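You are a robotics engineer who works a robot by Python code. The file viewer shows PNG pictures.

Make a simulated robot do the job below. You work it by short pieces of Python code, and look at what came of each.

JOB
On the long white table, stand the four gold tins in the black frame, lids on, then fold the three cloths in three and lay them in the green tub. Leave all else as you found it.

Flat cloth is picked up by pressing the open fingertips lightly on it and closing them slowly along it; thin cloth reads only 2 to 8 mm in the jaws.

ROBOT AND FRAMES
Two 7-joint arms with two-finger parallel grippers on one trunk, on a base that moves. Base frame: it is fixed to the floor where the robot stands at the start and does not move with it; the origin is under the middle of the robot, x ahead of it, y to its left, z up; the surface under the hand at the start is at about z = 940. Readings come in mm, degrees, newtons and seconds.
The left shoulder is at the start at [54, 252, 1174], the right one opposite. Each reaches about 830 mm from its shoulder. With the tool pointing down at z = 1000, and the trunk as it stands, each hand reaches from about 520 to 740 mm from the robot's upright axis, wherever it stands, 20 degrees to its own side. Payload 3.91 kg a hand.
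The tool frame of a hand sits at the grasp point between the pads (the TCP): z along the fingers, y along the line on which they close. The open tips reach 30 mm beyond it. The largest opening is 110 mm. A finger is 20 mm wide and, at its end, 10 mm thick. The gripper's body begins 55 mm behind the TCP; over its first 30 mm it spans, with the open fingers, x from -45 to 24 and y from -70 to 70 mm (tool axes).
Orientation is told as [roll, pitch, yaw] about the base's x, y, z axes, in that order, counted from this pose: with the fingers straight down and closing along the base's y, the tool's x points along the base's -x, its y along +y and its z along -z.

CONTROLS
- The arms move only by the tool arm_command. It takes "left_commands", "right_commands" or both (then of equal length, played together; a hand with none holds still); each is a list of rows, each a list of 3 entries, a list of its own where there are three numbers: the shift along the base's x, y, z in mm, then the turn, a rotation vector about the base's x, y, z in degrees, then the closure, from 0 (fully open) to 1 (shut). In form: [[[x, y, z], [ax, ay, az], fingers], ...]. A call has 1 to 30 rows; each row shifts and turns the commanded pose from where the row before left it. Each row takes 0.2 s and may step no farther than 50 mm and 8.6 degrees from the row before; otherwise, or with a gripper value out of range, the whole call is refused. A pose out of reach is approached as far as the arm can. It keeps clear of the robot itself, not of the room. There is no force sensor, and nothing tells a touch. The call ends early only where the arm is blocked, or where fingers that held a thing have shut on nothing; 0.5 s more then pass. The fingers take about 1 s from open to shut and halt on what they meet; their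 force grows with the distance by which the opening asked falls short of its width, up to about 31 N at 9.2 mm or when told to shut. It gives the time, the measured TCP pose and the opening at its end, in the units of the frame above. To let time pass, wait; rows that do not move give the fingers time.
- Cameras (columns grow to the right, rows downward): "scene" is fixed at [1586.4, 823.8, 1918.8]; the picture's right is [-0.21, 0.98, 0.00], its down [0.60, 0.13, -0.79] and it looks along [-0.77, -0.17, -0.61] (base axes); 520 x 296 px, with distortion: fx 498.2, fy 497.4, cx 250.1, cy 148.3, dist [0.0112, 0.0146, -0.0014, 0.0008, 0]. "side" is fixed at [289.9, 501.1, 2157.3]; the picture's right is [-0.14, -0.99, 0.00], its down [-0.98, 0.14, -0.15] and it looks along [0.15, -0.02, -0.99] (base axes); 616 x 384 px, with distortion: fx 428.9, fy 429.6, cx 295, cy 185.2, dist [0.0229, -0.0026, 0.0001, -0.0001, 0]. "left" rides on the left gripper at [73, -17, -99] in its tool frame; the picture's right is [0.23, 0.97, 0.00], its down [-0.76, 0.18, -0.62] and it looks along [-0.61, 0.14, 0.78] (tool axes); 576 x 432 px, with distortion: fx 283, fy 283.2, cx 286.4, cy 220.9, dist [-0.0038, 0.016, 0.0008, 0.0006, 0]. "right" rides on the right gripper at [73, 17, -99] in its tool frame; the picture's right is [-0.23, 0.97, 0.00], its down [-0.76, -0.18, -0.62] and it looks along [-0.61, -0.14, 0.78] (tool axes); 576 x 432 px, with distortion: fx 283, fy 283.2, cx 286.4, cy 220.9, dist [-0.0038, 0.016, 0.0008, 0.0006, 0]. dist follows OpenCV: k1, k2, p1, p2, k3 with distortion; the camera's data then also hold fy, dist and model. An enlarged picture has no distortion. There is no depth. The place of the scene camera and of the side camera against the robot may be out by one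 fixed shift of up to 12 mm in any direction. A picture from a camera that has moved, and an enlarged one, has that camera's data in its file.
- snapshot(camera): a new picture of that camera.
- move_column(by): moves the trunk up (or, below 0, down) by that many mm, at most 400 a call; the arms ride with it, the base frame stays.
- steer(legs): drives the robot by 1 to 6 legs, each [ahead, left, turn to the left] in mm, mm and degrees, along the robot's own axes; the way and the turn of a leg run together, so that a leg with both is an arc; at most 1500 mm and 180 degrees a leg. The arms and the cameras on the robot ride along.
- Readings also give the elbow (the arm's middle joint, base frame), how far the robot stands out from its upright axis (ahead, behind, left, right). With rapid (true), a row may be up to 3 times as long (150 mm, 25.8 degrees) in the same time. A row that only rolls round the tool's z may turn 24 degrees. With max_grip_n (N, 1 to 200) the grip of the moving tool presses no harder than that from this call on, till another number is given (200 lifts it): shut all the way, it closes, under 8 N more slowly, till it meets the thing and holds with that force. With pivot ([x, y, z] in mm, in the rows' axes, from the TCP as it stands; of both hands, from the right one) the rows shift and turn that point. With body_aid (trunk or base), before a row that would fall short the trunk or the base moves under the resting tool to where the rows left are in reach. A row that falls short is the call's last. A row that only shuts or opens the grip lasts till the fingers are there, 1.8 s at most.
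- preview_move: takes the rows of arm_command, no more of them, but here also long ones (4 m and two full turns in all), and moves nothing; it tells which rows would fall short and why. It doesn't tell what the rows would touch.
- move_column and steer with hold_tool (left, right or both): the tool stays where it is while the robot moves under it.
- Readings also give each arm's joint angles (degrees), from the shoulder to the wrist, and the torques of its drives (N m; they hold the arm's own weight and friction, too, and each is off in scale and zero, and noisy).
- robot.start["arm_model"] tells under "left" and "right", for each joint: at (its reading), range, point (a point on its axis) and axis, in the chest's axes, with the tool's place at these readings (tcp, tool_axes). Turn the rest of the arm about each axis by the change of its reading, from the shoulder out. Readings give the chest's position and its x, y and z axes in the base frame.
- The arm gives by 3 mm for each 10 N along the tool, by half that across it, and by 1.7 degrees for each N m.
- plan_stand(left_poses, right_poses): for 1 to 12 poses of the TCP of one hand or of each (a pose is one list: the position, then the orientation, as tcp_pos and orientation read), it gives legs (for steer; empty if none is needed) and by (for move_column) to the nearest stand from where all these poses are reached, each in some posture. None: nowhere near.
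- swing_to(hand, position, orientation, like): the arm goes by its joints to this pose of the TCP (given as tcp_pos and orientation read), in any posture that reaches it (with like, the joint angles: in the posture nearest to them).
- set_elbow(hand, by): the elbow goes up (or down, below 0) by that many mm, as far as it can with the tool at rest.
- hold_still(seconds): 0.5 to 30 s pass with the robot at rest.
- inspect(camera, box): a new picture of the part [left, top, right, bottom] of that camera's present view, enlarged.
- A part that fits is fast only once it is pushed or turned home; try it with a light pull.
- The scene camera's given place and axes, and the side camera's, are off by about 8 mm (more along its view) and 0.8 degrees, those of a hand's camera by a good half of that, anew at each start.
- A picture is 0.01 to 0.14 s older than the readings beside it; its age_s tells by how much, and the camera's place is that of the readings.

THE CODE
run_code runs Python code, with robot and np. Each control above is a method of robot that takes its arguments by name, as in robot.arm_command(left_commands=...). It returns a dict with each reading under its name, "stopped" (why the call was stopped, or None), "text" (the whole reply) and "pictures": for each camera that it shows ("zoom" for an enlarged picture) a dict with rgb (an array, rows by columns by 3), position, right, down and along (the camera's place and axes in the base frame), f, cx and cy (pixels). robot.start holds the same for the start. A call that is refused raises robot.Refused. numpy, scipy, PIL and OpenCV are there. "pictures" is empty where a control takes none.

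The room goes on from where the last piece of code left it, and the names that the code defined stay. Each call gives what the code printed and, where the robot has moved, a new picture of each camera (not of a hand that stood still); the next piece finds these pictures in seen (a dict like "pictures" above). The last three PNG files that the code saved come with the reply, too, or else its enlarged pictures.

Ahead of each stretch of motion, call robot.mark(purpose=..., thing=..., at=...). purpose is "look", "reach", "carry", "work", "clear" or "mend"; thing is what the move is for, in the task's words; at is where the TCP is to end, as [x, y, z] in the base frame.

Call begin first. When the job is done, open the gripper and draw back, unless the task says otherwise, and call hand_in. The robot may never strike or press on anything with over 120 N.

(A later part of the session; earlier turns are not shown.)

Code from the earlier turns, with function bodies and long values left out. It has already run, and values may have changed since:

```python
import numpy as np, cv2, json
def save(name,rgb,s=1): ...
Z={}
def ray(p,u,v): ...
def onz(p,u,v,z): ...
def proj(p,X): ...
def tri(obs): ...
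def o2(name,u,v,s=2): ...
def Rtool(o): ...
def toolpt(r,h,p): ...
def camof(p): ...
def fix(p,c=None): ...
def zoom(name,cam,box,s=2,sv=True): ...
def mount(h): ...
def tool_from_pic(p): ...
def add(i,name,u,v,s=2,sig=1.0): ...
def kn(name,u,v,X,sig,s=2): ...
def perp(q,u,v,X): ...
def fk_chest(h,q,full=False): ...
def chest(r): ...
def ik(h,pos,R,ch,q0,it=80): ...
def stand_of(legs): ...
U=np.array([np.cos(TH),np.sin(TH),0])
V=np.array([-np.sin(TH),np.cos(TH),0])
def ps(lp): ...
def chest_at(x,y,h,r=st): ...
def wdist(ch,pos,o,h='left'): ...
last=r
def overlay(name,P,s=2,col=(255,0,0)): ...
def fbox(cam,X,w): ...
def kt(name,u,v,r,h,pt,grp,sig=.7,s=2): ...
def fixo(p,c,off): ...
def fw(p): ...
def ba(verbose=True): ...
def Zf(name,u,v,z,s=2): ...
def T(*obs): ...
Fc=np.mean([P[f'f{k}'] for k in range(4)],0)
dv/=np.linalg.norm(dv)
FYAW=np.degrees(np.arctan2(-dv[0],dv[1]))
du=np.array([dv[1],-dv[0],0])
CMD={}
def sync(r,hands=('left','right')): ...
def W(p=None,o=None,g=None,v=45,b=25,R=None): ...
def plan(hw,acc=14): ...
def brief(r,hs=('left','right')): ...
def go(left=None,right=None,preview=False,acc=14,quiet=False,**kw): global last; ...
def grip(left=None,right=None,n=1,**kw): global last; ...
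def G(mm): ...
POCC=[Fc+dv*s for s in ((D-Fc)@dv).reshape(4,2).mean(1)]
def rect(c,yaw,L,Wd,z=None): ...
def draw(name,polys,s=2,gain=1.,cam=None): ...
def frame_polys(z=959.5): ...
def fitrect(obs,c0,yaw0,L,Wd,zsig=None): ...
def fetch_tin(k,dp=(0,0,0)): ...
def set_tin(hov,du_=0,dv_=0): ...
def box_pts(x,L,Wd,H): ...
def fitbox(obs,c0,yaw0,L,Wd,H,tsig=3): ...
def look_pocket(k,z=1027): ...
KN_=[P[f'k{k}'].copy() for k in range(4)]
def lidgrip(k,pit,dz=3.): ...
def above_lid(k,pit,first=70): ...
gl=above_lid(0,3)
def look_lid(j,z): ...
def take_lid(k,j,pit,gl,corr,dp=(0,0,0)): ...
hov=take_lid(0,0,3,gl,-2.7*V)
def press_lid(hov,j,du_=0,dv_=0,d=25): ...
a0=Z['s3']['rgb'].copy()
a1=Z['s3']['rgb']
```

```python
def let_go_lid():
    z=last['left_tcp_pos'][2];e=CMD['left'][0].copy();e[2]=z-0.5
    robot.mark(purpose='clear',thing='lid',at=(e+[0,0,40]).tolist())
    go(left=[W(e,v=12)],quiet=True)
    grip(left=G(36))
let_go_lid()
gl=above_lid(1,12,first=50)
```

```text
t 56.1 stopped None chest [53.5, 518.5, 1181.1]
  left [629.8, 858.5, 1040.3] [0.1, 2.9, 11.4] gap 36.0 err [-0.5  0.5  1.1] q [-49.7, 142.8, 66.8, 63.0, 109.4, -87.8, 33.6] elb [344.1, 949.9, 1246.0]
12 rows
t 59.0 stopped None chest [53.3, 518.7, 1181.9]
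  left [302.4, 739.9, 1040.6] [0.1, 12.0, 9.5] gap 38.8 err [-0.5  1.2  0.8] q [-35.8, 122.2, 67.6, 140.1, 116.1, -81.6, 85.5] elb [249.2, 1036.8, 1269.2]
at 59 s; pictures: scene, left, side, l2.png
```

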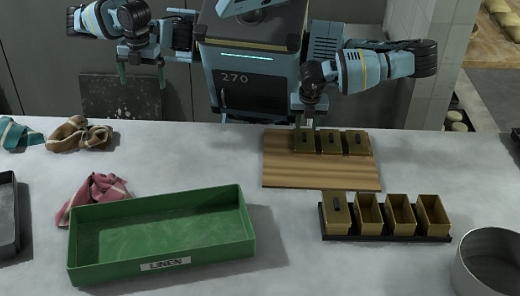

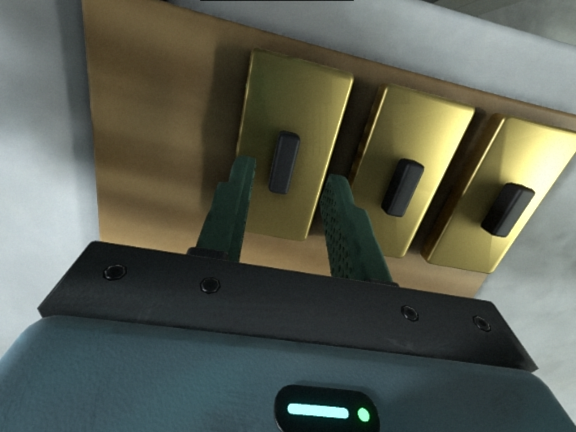

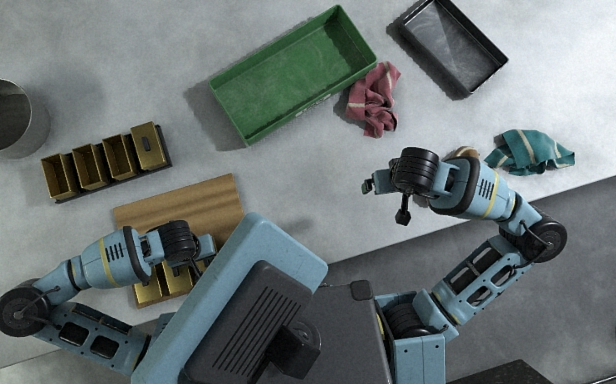

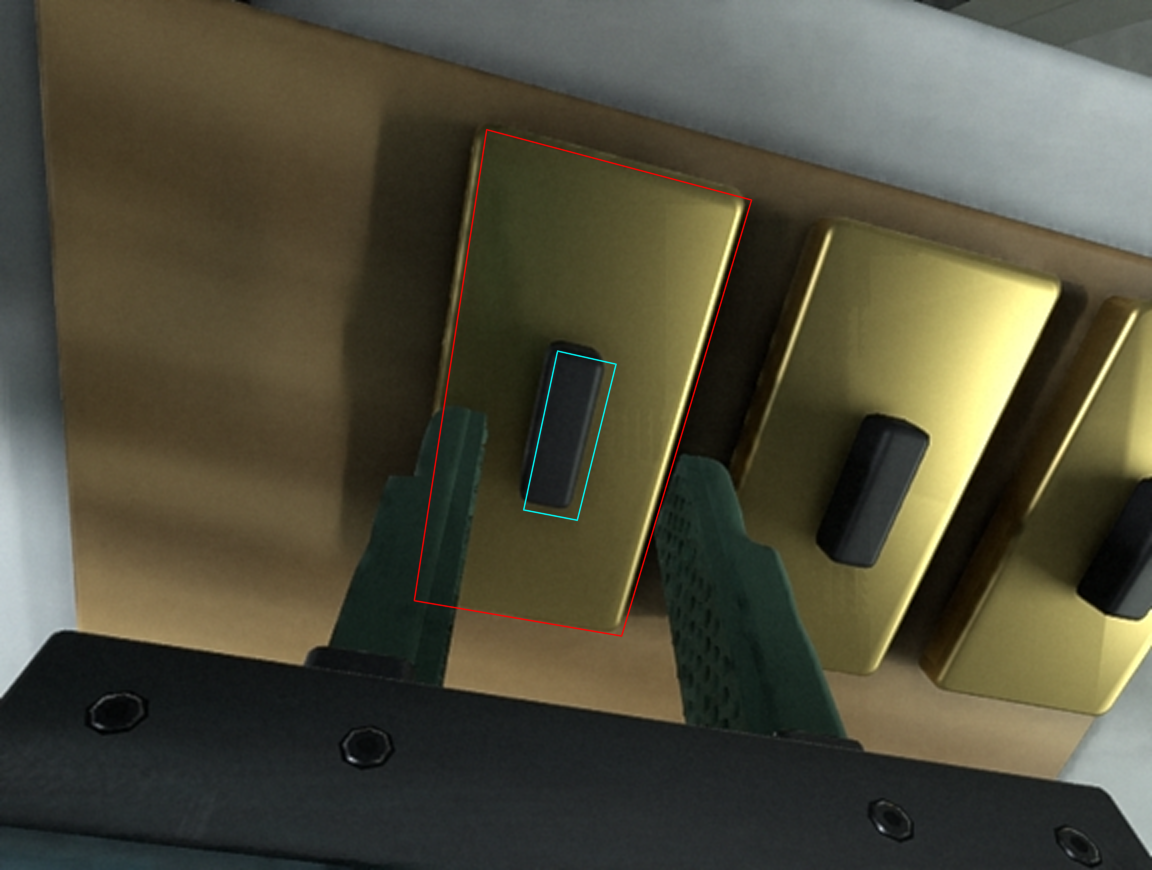

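```python
hov=take_lid(1,1,12,gl,-2.6*V-0.3*U,dp=-0.6*dv)
```

```text
3 rows
t 60.0 stopped None chest [53.2, 518.7, 1181.9]
  left [302.3, 737.1, 1000.4] [0.1, 12.0, 9.5] gap 38.8 err [-0.8  1.1  0.6] q [-40.0, 123.5, 63.0, 140.9, 108.7, -76.7, 86.8] elb [261.0, 1033.1, 1256.0]
t 60.8 stopped None chest [53.2, 518.7, 1181.9]
  left [302.5, 736.9, 1000.4] [0.1, 12.0, 9.5] gap 12.9 err [-0.6  0.9  0.6] q [-40.0, 123.6, 63.0, 140.9, 108.7, -76.7, 86.8] elb [261.0, 1033.1, 1256.0]
16 rows
t 64.4 stopped None chest [53.3, 518.8, 1181.9]
  left [617.8, 945.3, 1058.1] [-0.1, 12.0, 10.9] gap 12.9 err [-0.2  1.4  0.3] q [-50.9, 143.6, 64.3, 43.6, 113.6, -100.3, 15.2] elb [348.1, 946.0, 1240.9]
at 64 s; pictures: scene, left, side, l3.png, s3.png, d3.png
```

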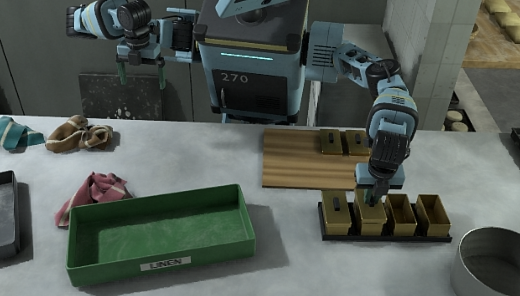

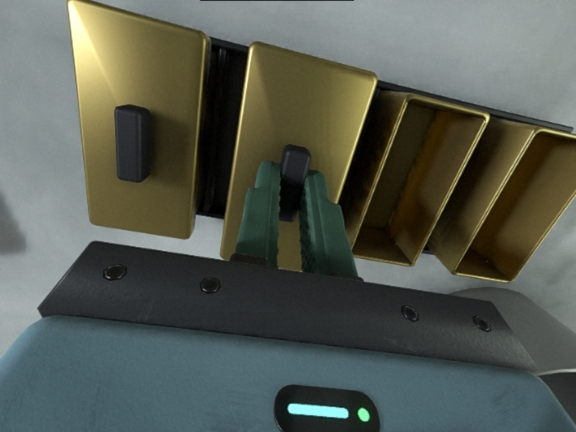

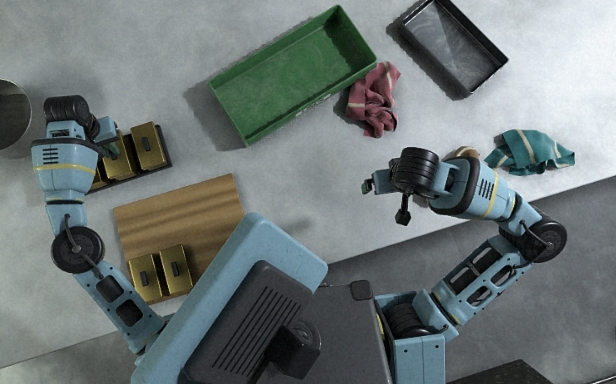

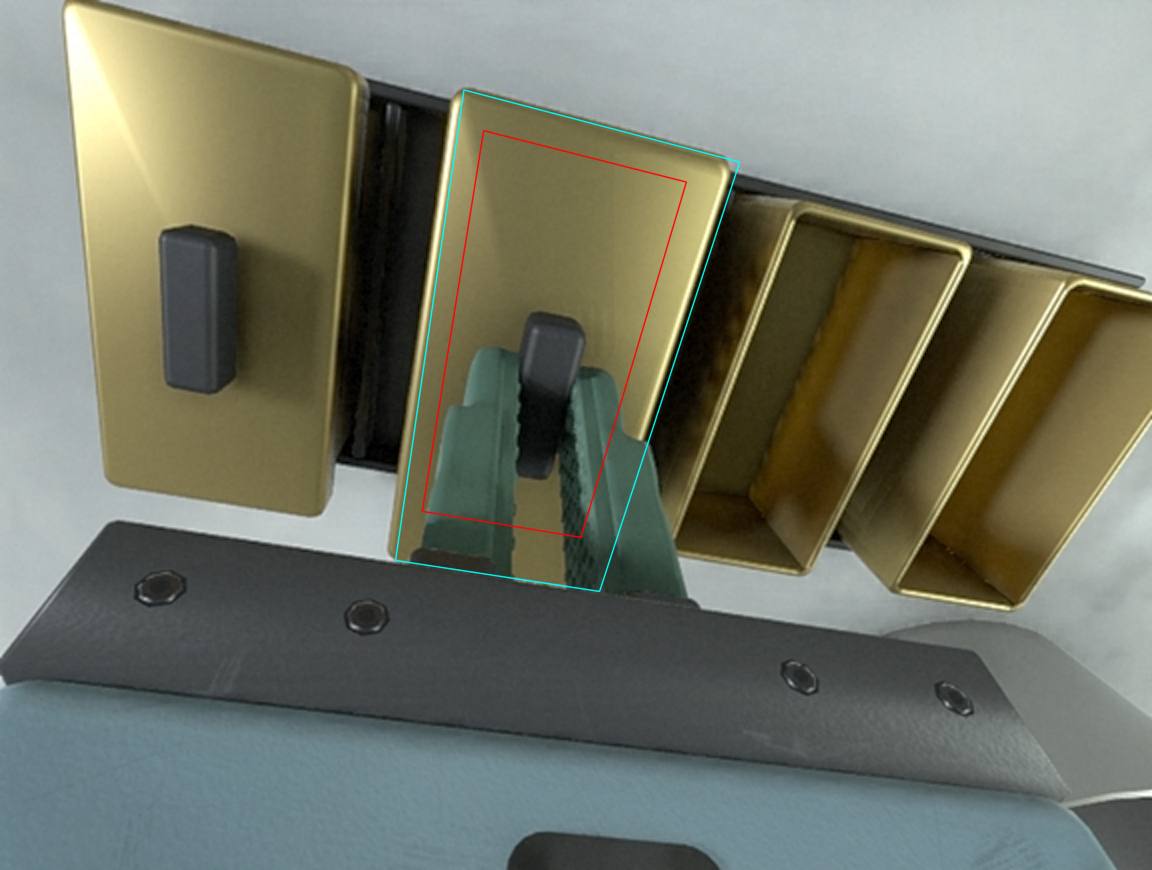

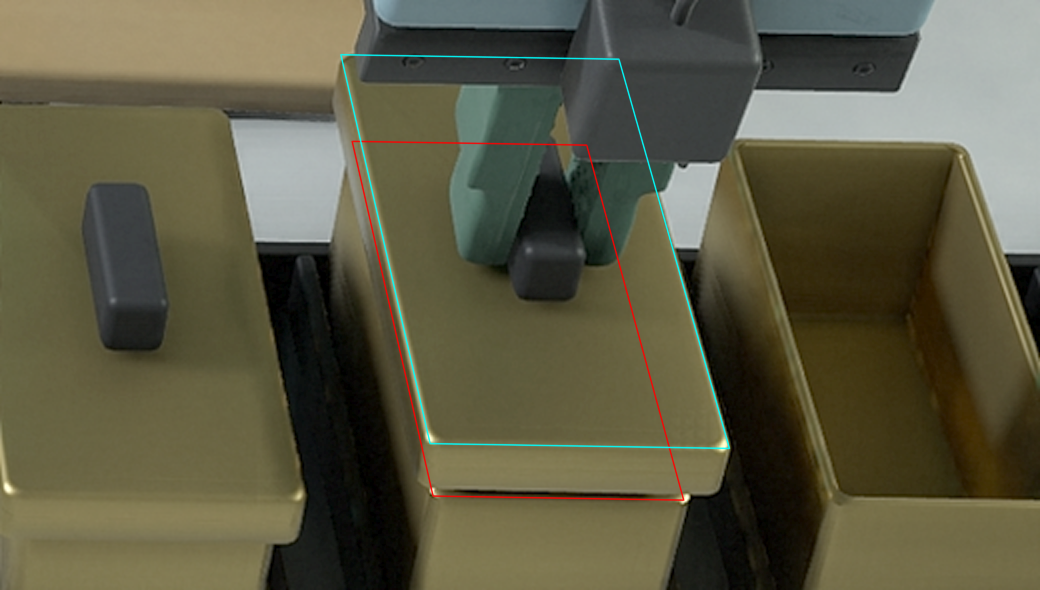

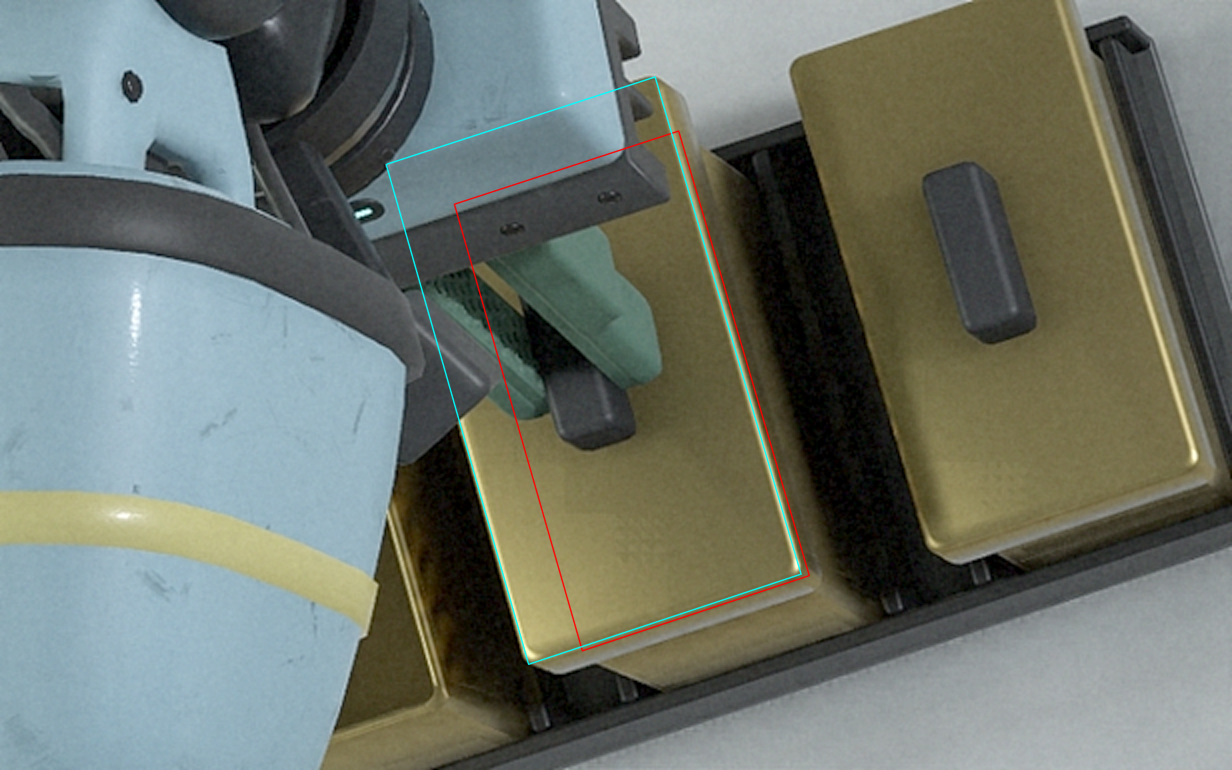

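```python
z0=last['left_tcp_pos'][2]
press_lid(hov,1,-0.3,0,d=24)
print('down',z0-last['left_tcp_pos'][2])
assert z0-last['left_tcp_pos'][2]>16
let_go_lid()
gl=above_lid(2,13,first=50)
```

```text
4 rows
t 65.6 stopped None chest [52.3, 518.1, 1182.2]
  left [617.2, 945.2, 1041.1] [0.0, 12.0, 10.9] gap 12.9 err [-0.5  1.3  7.3] q [-52.5, 143.3, 64.1, 44.3, 113.5, -98.4, 15.4] elb [349.1, 948.0, 1233.0]
[9.07, 1.67, 4.12, -0.03, 0.51, 0.52, 0.04]
down 17.0
t 66.7 stopped None chest [53.2, 518.5, 1181.9]
  left [617.1, 945.4, 1041.2] [0.0, 12.0, 11.2] gap 36.0 err [-0.6  1.5  0.6] q [-52.2, 143.0, 64.0, 44.8, 113.6, -98.4, 15.9] elb [348.0, 949.1, 1233.8]
12 rows
t 69.5 stopped None chest [53.7, 518.7, 1181.0]
  left [289.8, 824.4, 1040.6] [0.2, 13.1, 9.5] gap 38.8 err [-0.1  1.1  0.8] q [-30.2, 103.3, 62.6, 140.9, 114.0, -93.6, 71.9] elb [162.0, 1088.1, 1223.0]
at 70 s; pictures: scene, left, side, s3.png, d3.png, l2.png
```

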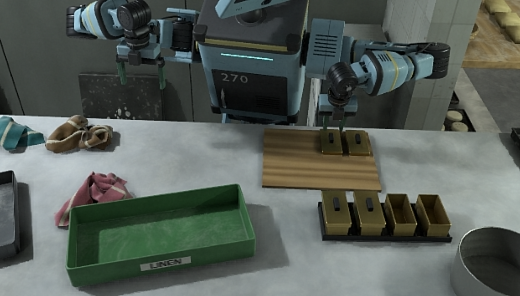

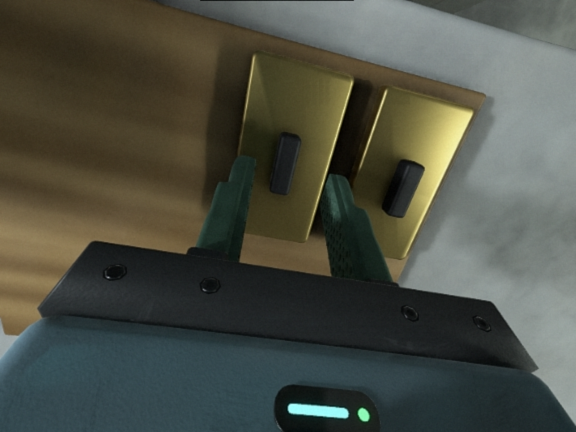

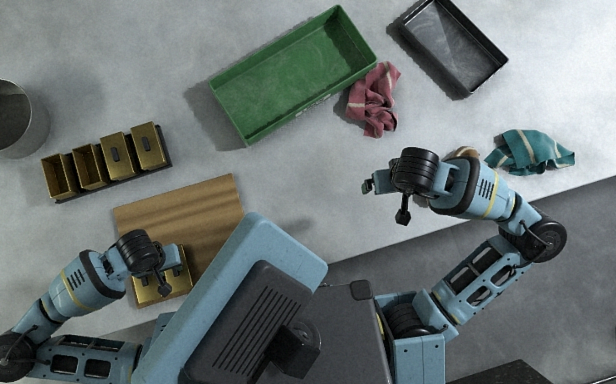

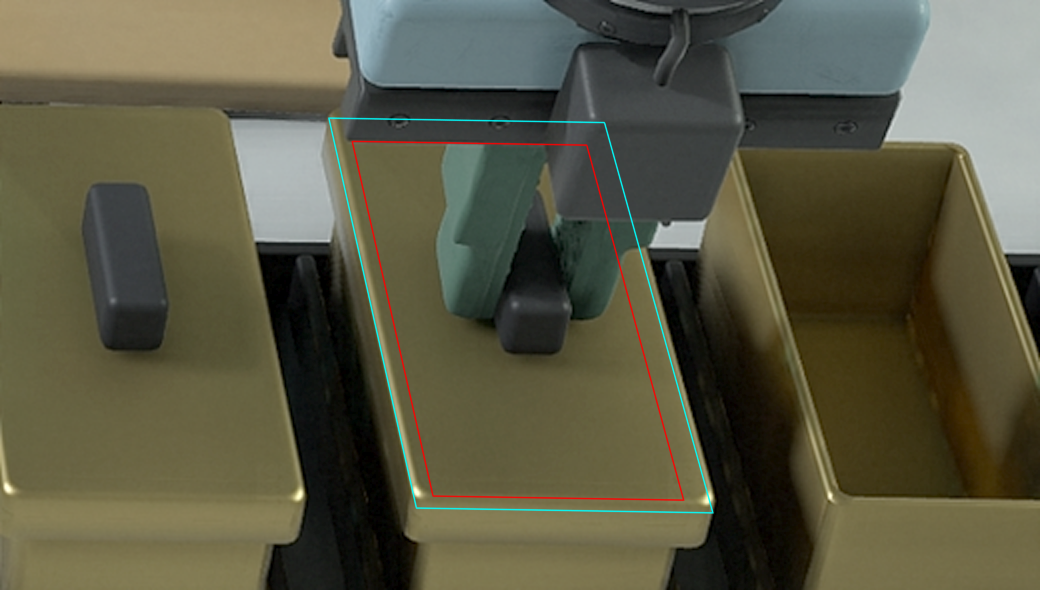

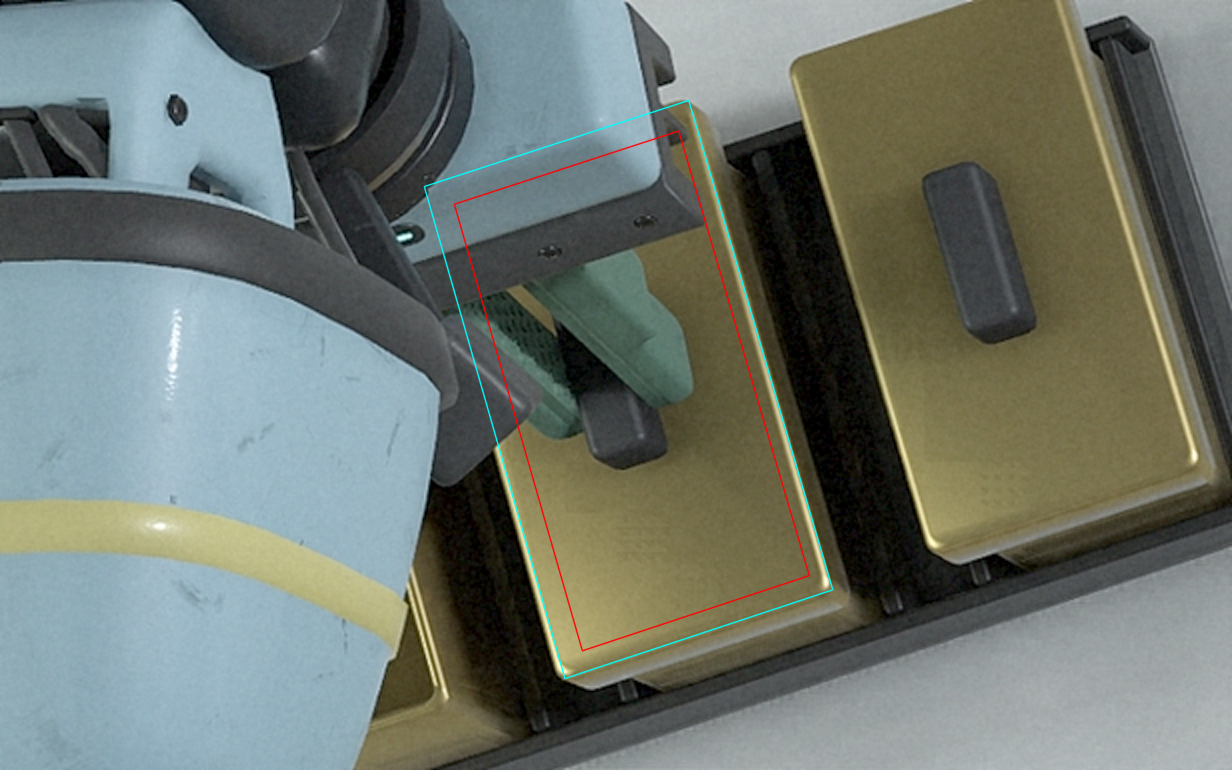

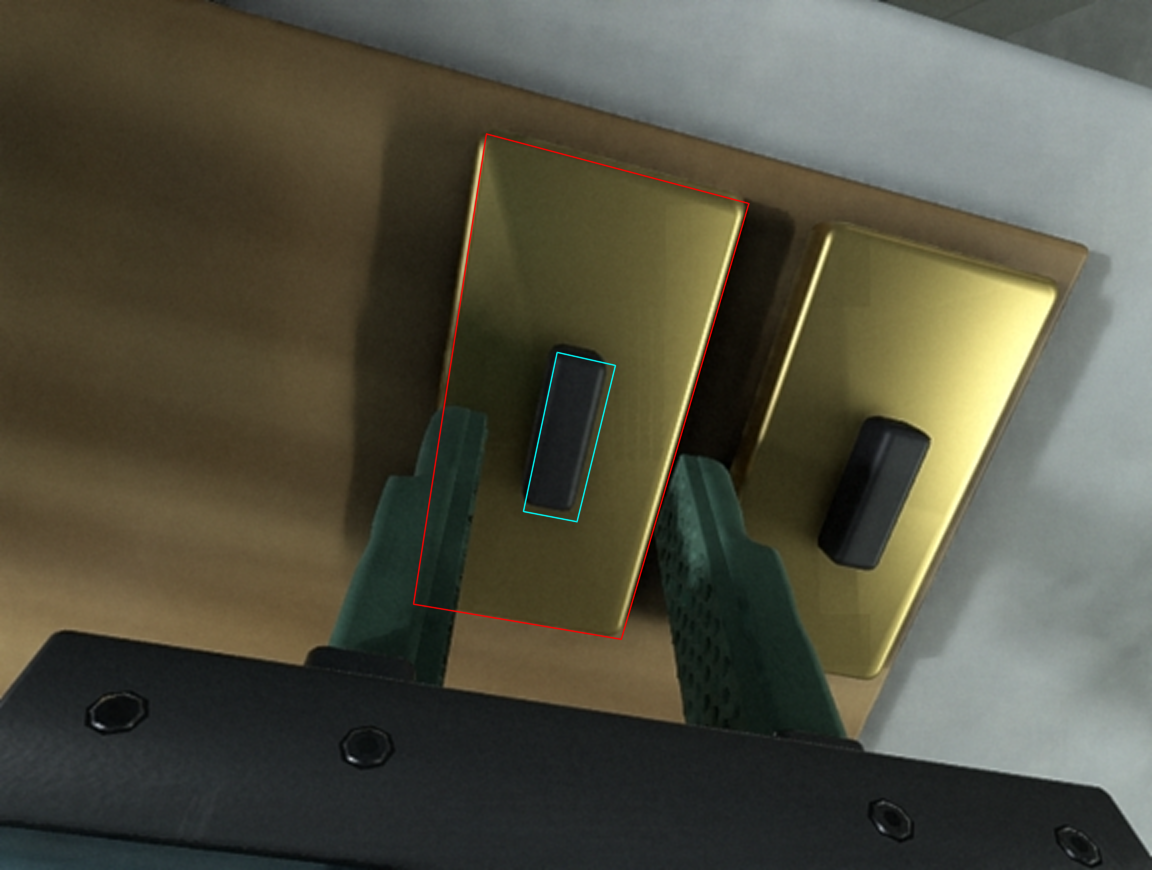

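```python
hov=take_lid(2,2,13,gl,-2.0*V,dp=-0.5*dv-0.7*du)
```

```text
3 rows
t 70.6 stopped None chest [53.3, 518.6, 1182.1]
  left [289.8, 822.1, 1000.5] [0.2, 13.1, 9.5] gap 38.8 err [-0.5  0.8  0.7] q [-38.7, 103.2, 62.0, 141.7, 106.2, -89.1, 72.0] elb [168.0, 1087.9, 1209.9]
t 71.3 stopped None chest [53.3, 518.5, 1182.1]
  left [289.8, 822.1, 1000.4] [0.2, 13.1, 9.5] gap 12.9 err [-0.5  0.8  0.6] q [-38.7, 103.2, 62.0, 141.7, 106.1, -89.1, 72.1] elb [167.9, 1089.0, 1209.9]
16 rows
t 74.9 stopped None chest [53.3, 518.6, 1181.3]
  left [600.9, 1029.8, 1058.4] [-0.1, 13.0, 11.4] gap 12.9 err [-0.2  1.5  0.6] q [-52.7, 142.5, 61.5, 29.2, 112.8, -103.6, 0.3] elb [347.1, 951.9, 1229.0]
at 75 s; pictures: scene, left, side, l3.png, s3.png, d3.png
```

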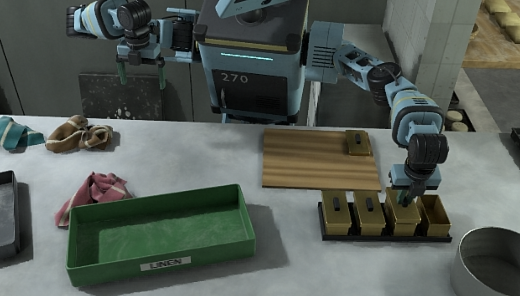

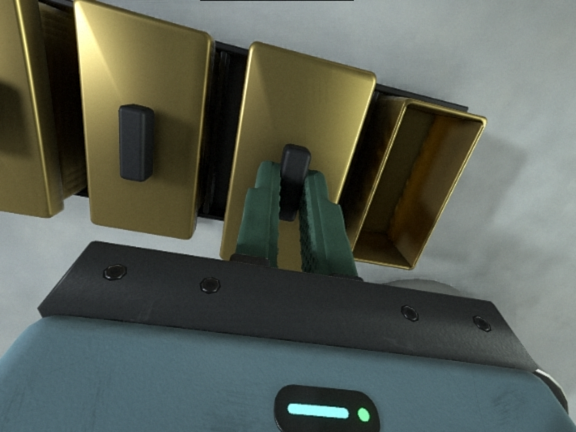

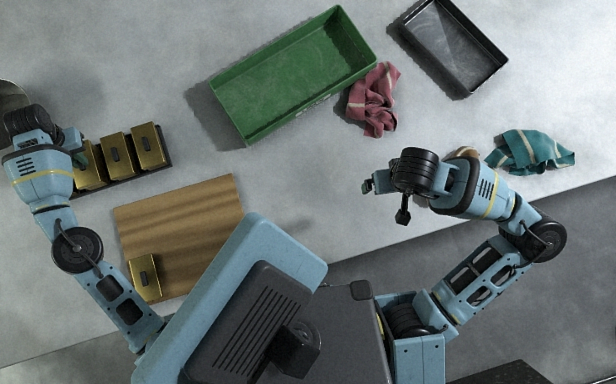

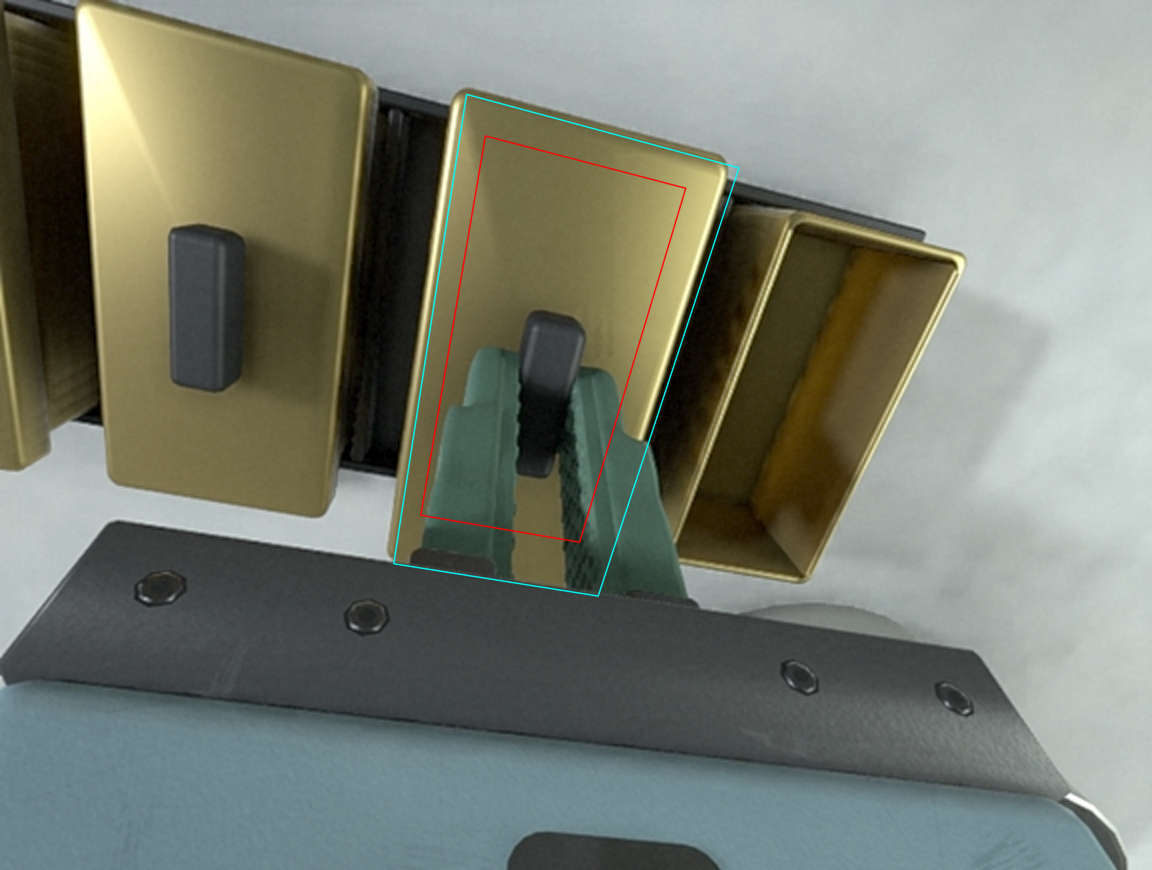

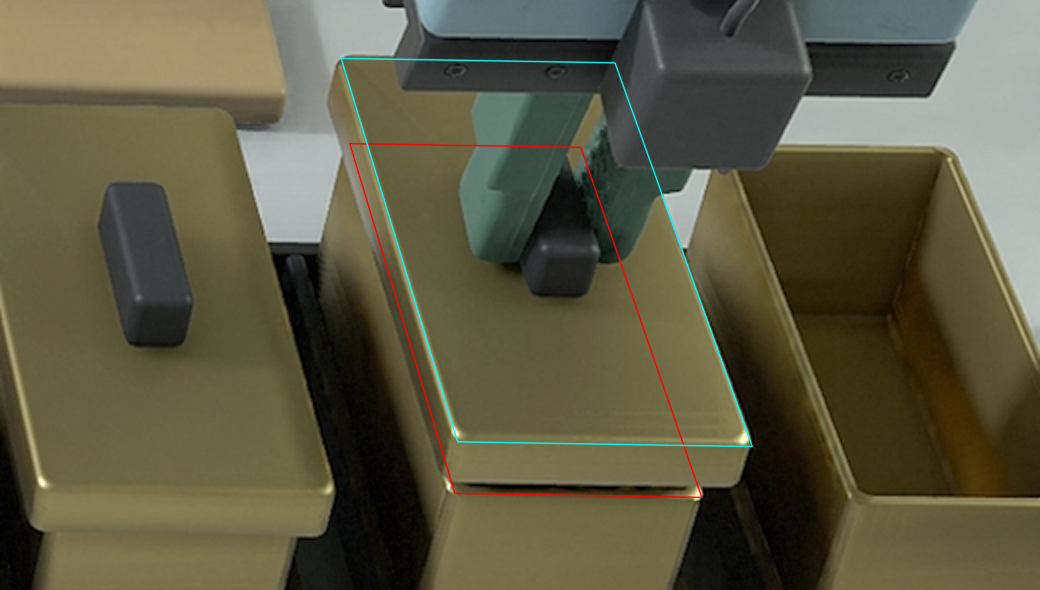

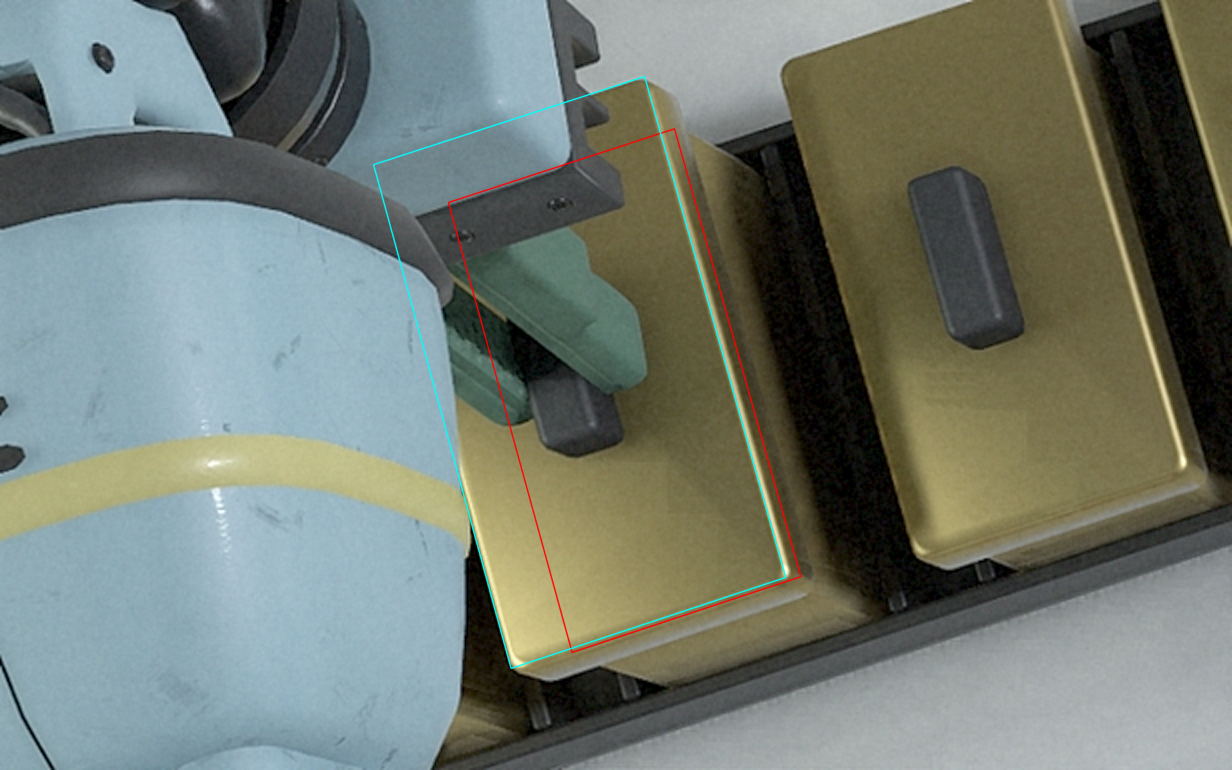

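```python
z0=last['left_tcp_pos'][2]
press_lid(hov,2,-0.3,0,d=24)
print('down',z0-last['left_tcp_pos'][2])
assert z0-last['left_tcp_pos'][2]>16
let_go_lid()
gl=above_lid(3,7.5,first=50)
```

```text
4 rows
t 76.0 stopped None chest [52.5, 517.7, 1181.9]
  left [600.8, 1029.3, 1041.1] [0.0, 13.1, 11.3] gap 12.9 err [0.  1.  7.3] q [-54.4, 142.0, 61.6, 30.2, 112.9, -101.7, 0.7] elb [347.1, 954.8, 1221.2]
[8.34, 2.66, 3.11, 0.15, 0.73, 0.13, 0.17]
down 17.300000000000182
t 77.1 stopped None chest [53.5, 518.7, 1181.3]
  left [600.7, 1029.3, 1041.2] [0.0, 13.1, 11.3] gap 36.0 err [-0.1  1.   0.6] q [-54.0, 141.6, 61.5, 31.0, 112.9, -101.7, 1.2] elb [345.0, 956.1, 1221.9]
12 rows
t 80.2 stopped None chest [53.3, 518.6, 1181.6]
  left [272.7, 907.6, 1039.9] [-0.1, 7.5, 9.3] gap 38.8 err [-0.7  0.5  0.4] q [-24.2, 82.4, 62.6, 140.9, 105.1, -107.7, 56.7] elb [67.9, 1104.0, 1152.0]
at 80 s; pictures: scene, left, side, s3.png, d3.png, l2.png
```

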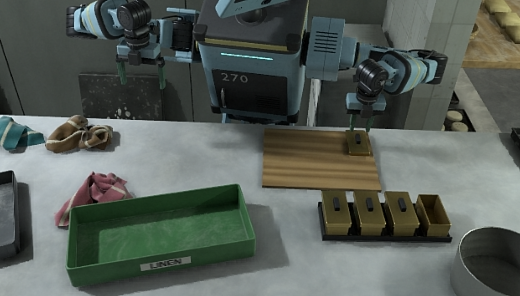

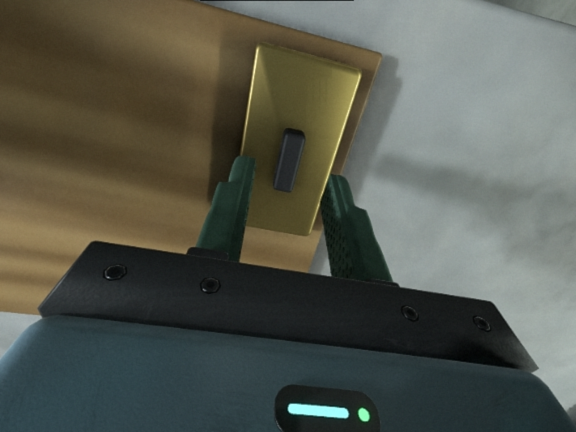

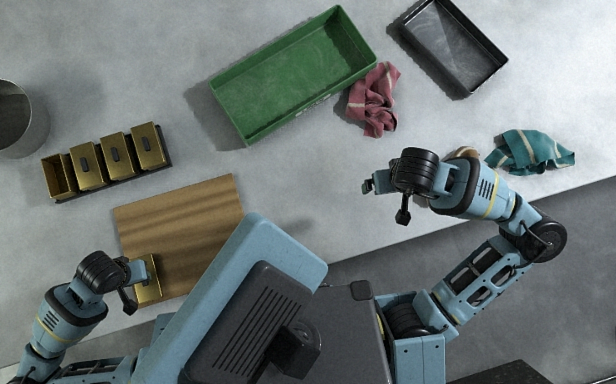

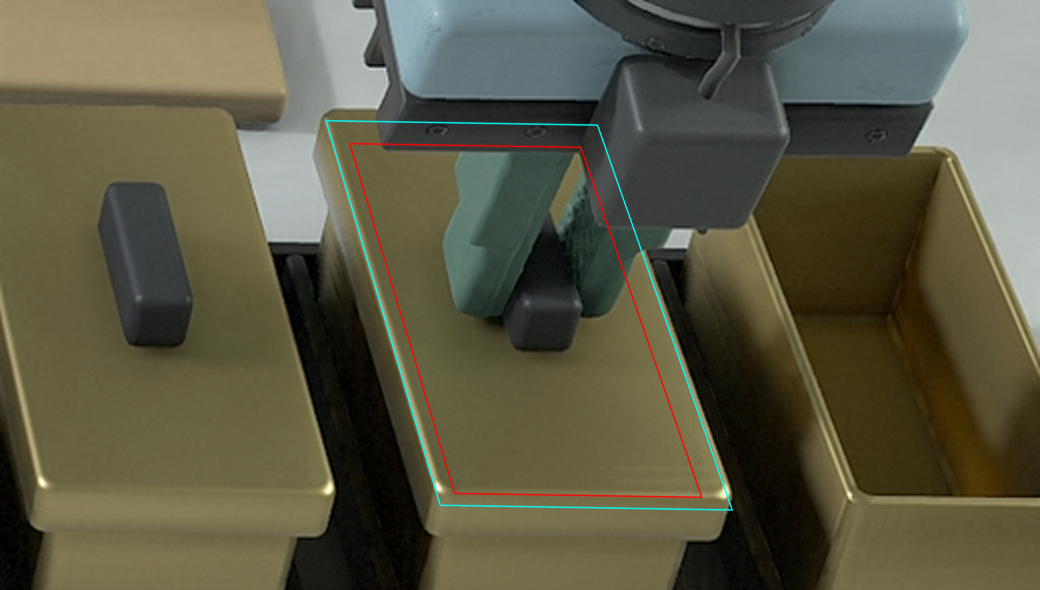

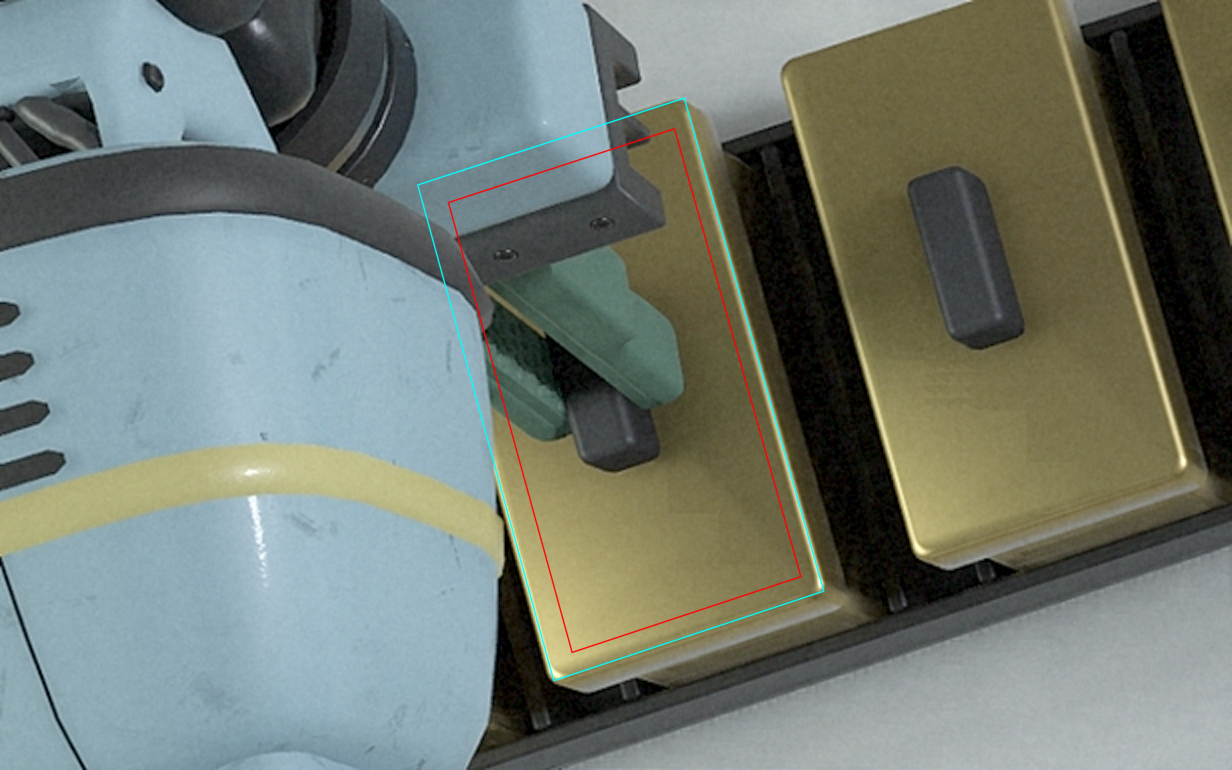

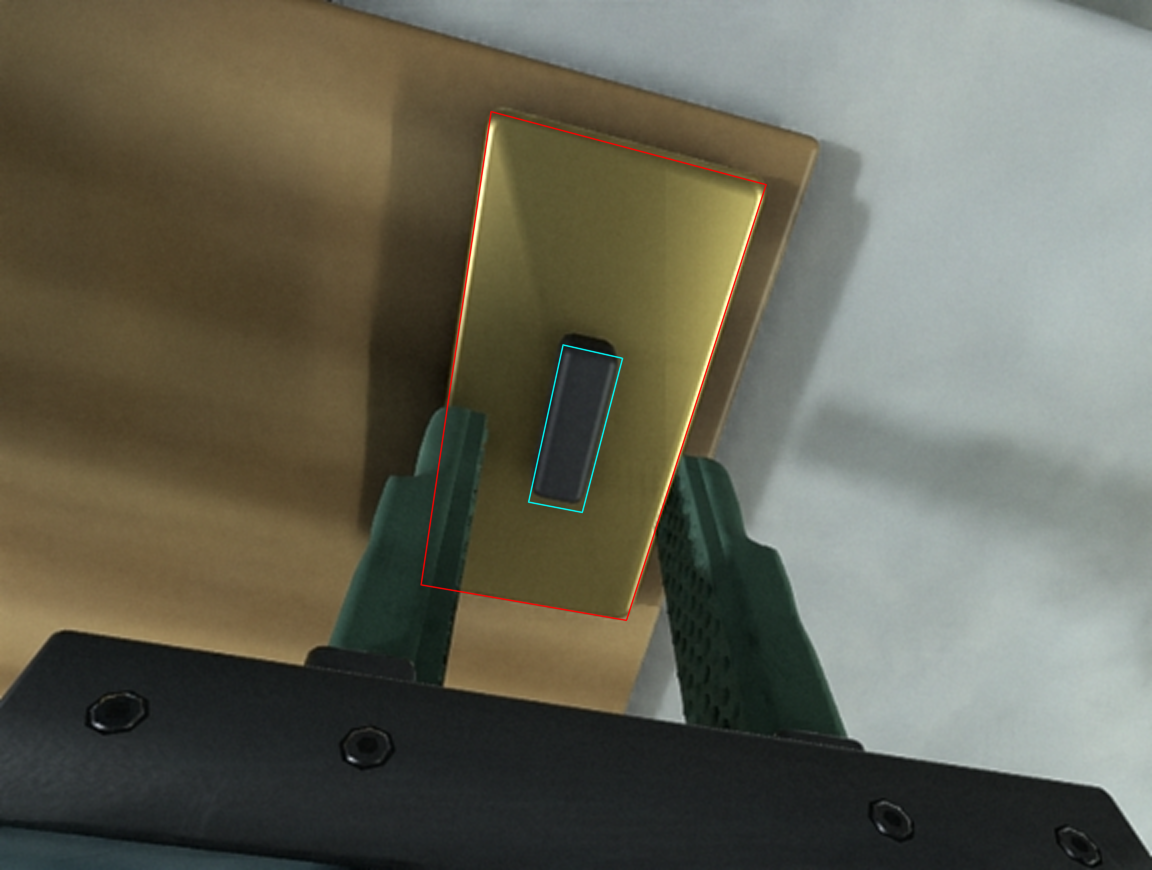

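```python
hv=np.r_[POCC[3][:2],0]+gl-np.r_[KN_[3][:2],0]+[0,0,58]-1.2*V
r=go(left=[W(gl,b=0),W(gl+[0,0,45],b=12),W(gl+[0,0,90]+70*U),W(hv+[0,0,30],[0,7.5,FYAW],b=14),W(hv-[0,0,24])],preview=True)
assert 'every row' in r['text']
hov=take_lid(3,3,7.5,gl,-0.6*V,dp=-0.2*dv+0.4*du)
```

```text
16 rows: every row is in reach
3 rows
t 81.1 stopped None chest [53.4, 518.8, 1181.6]
  left [273.0, 907.9, 999.2] [0.0, 7.6, 9.3] gap 38.8 err [-0.5  1.4 -0.3] q [-27.7, 80.7, 56.9, 141.8, 97.2, -102.7, 54.8] elb [60.0, 1102.9, 1143.0]
t 81.9 stopped None chest [53.4, 518.7, 1181.6]
  left [273.0, 907.7, 1000.2] [0.0, 7.6, 9.3] gap 12.9 err [-0.5  1.2  0.7] q [-27.5, 80.7, 57.0, 141.8, 97.4, -102.8, 54.9] elb [60.0, 1102.9, 1143.0]
16 rows
t 85.7 stopped None chest [53.6, 518.7, 1181.4]
  left [582.8, 1112.9, 1057.7] [0.0, 7.5, 11.4] gap 12.9 err [0.3 0.1 0.2] q [-55.2, 140.7, 61.8, 15.5, 110.3, -100.8, -14.3] elb [343.1, 961.2, 1216.1]
at 86 s; pictures: scene, left, side, l3.png, s3.png, d3.png
```

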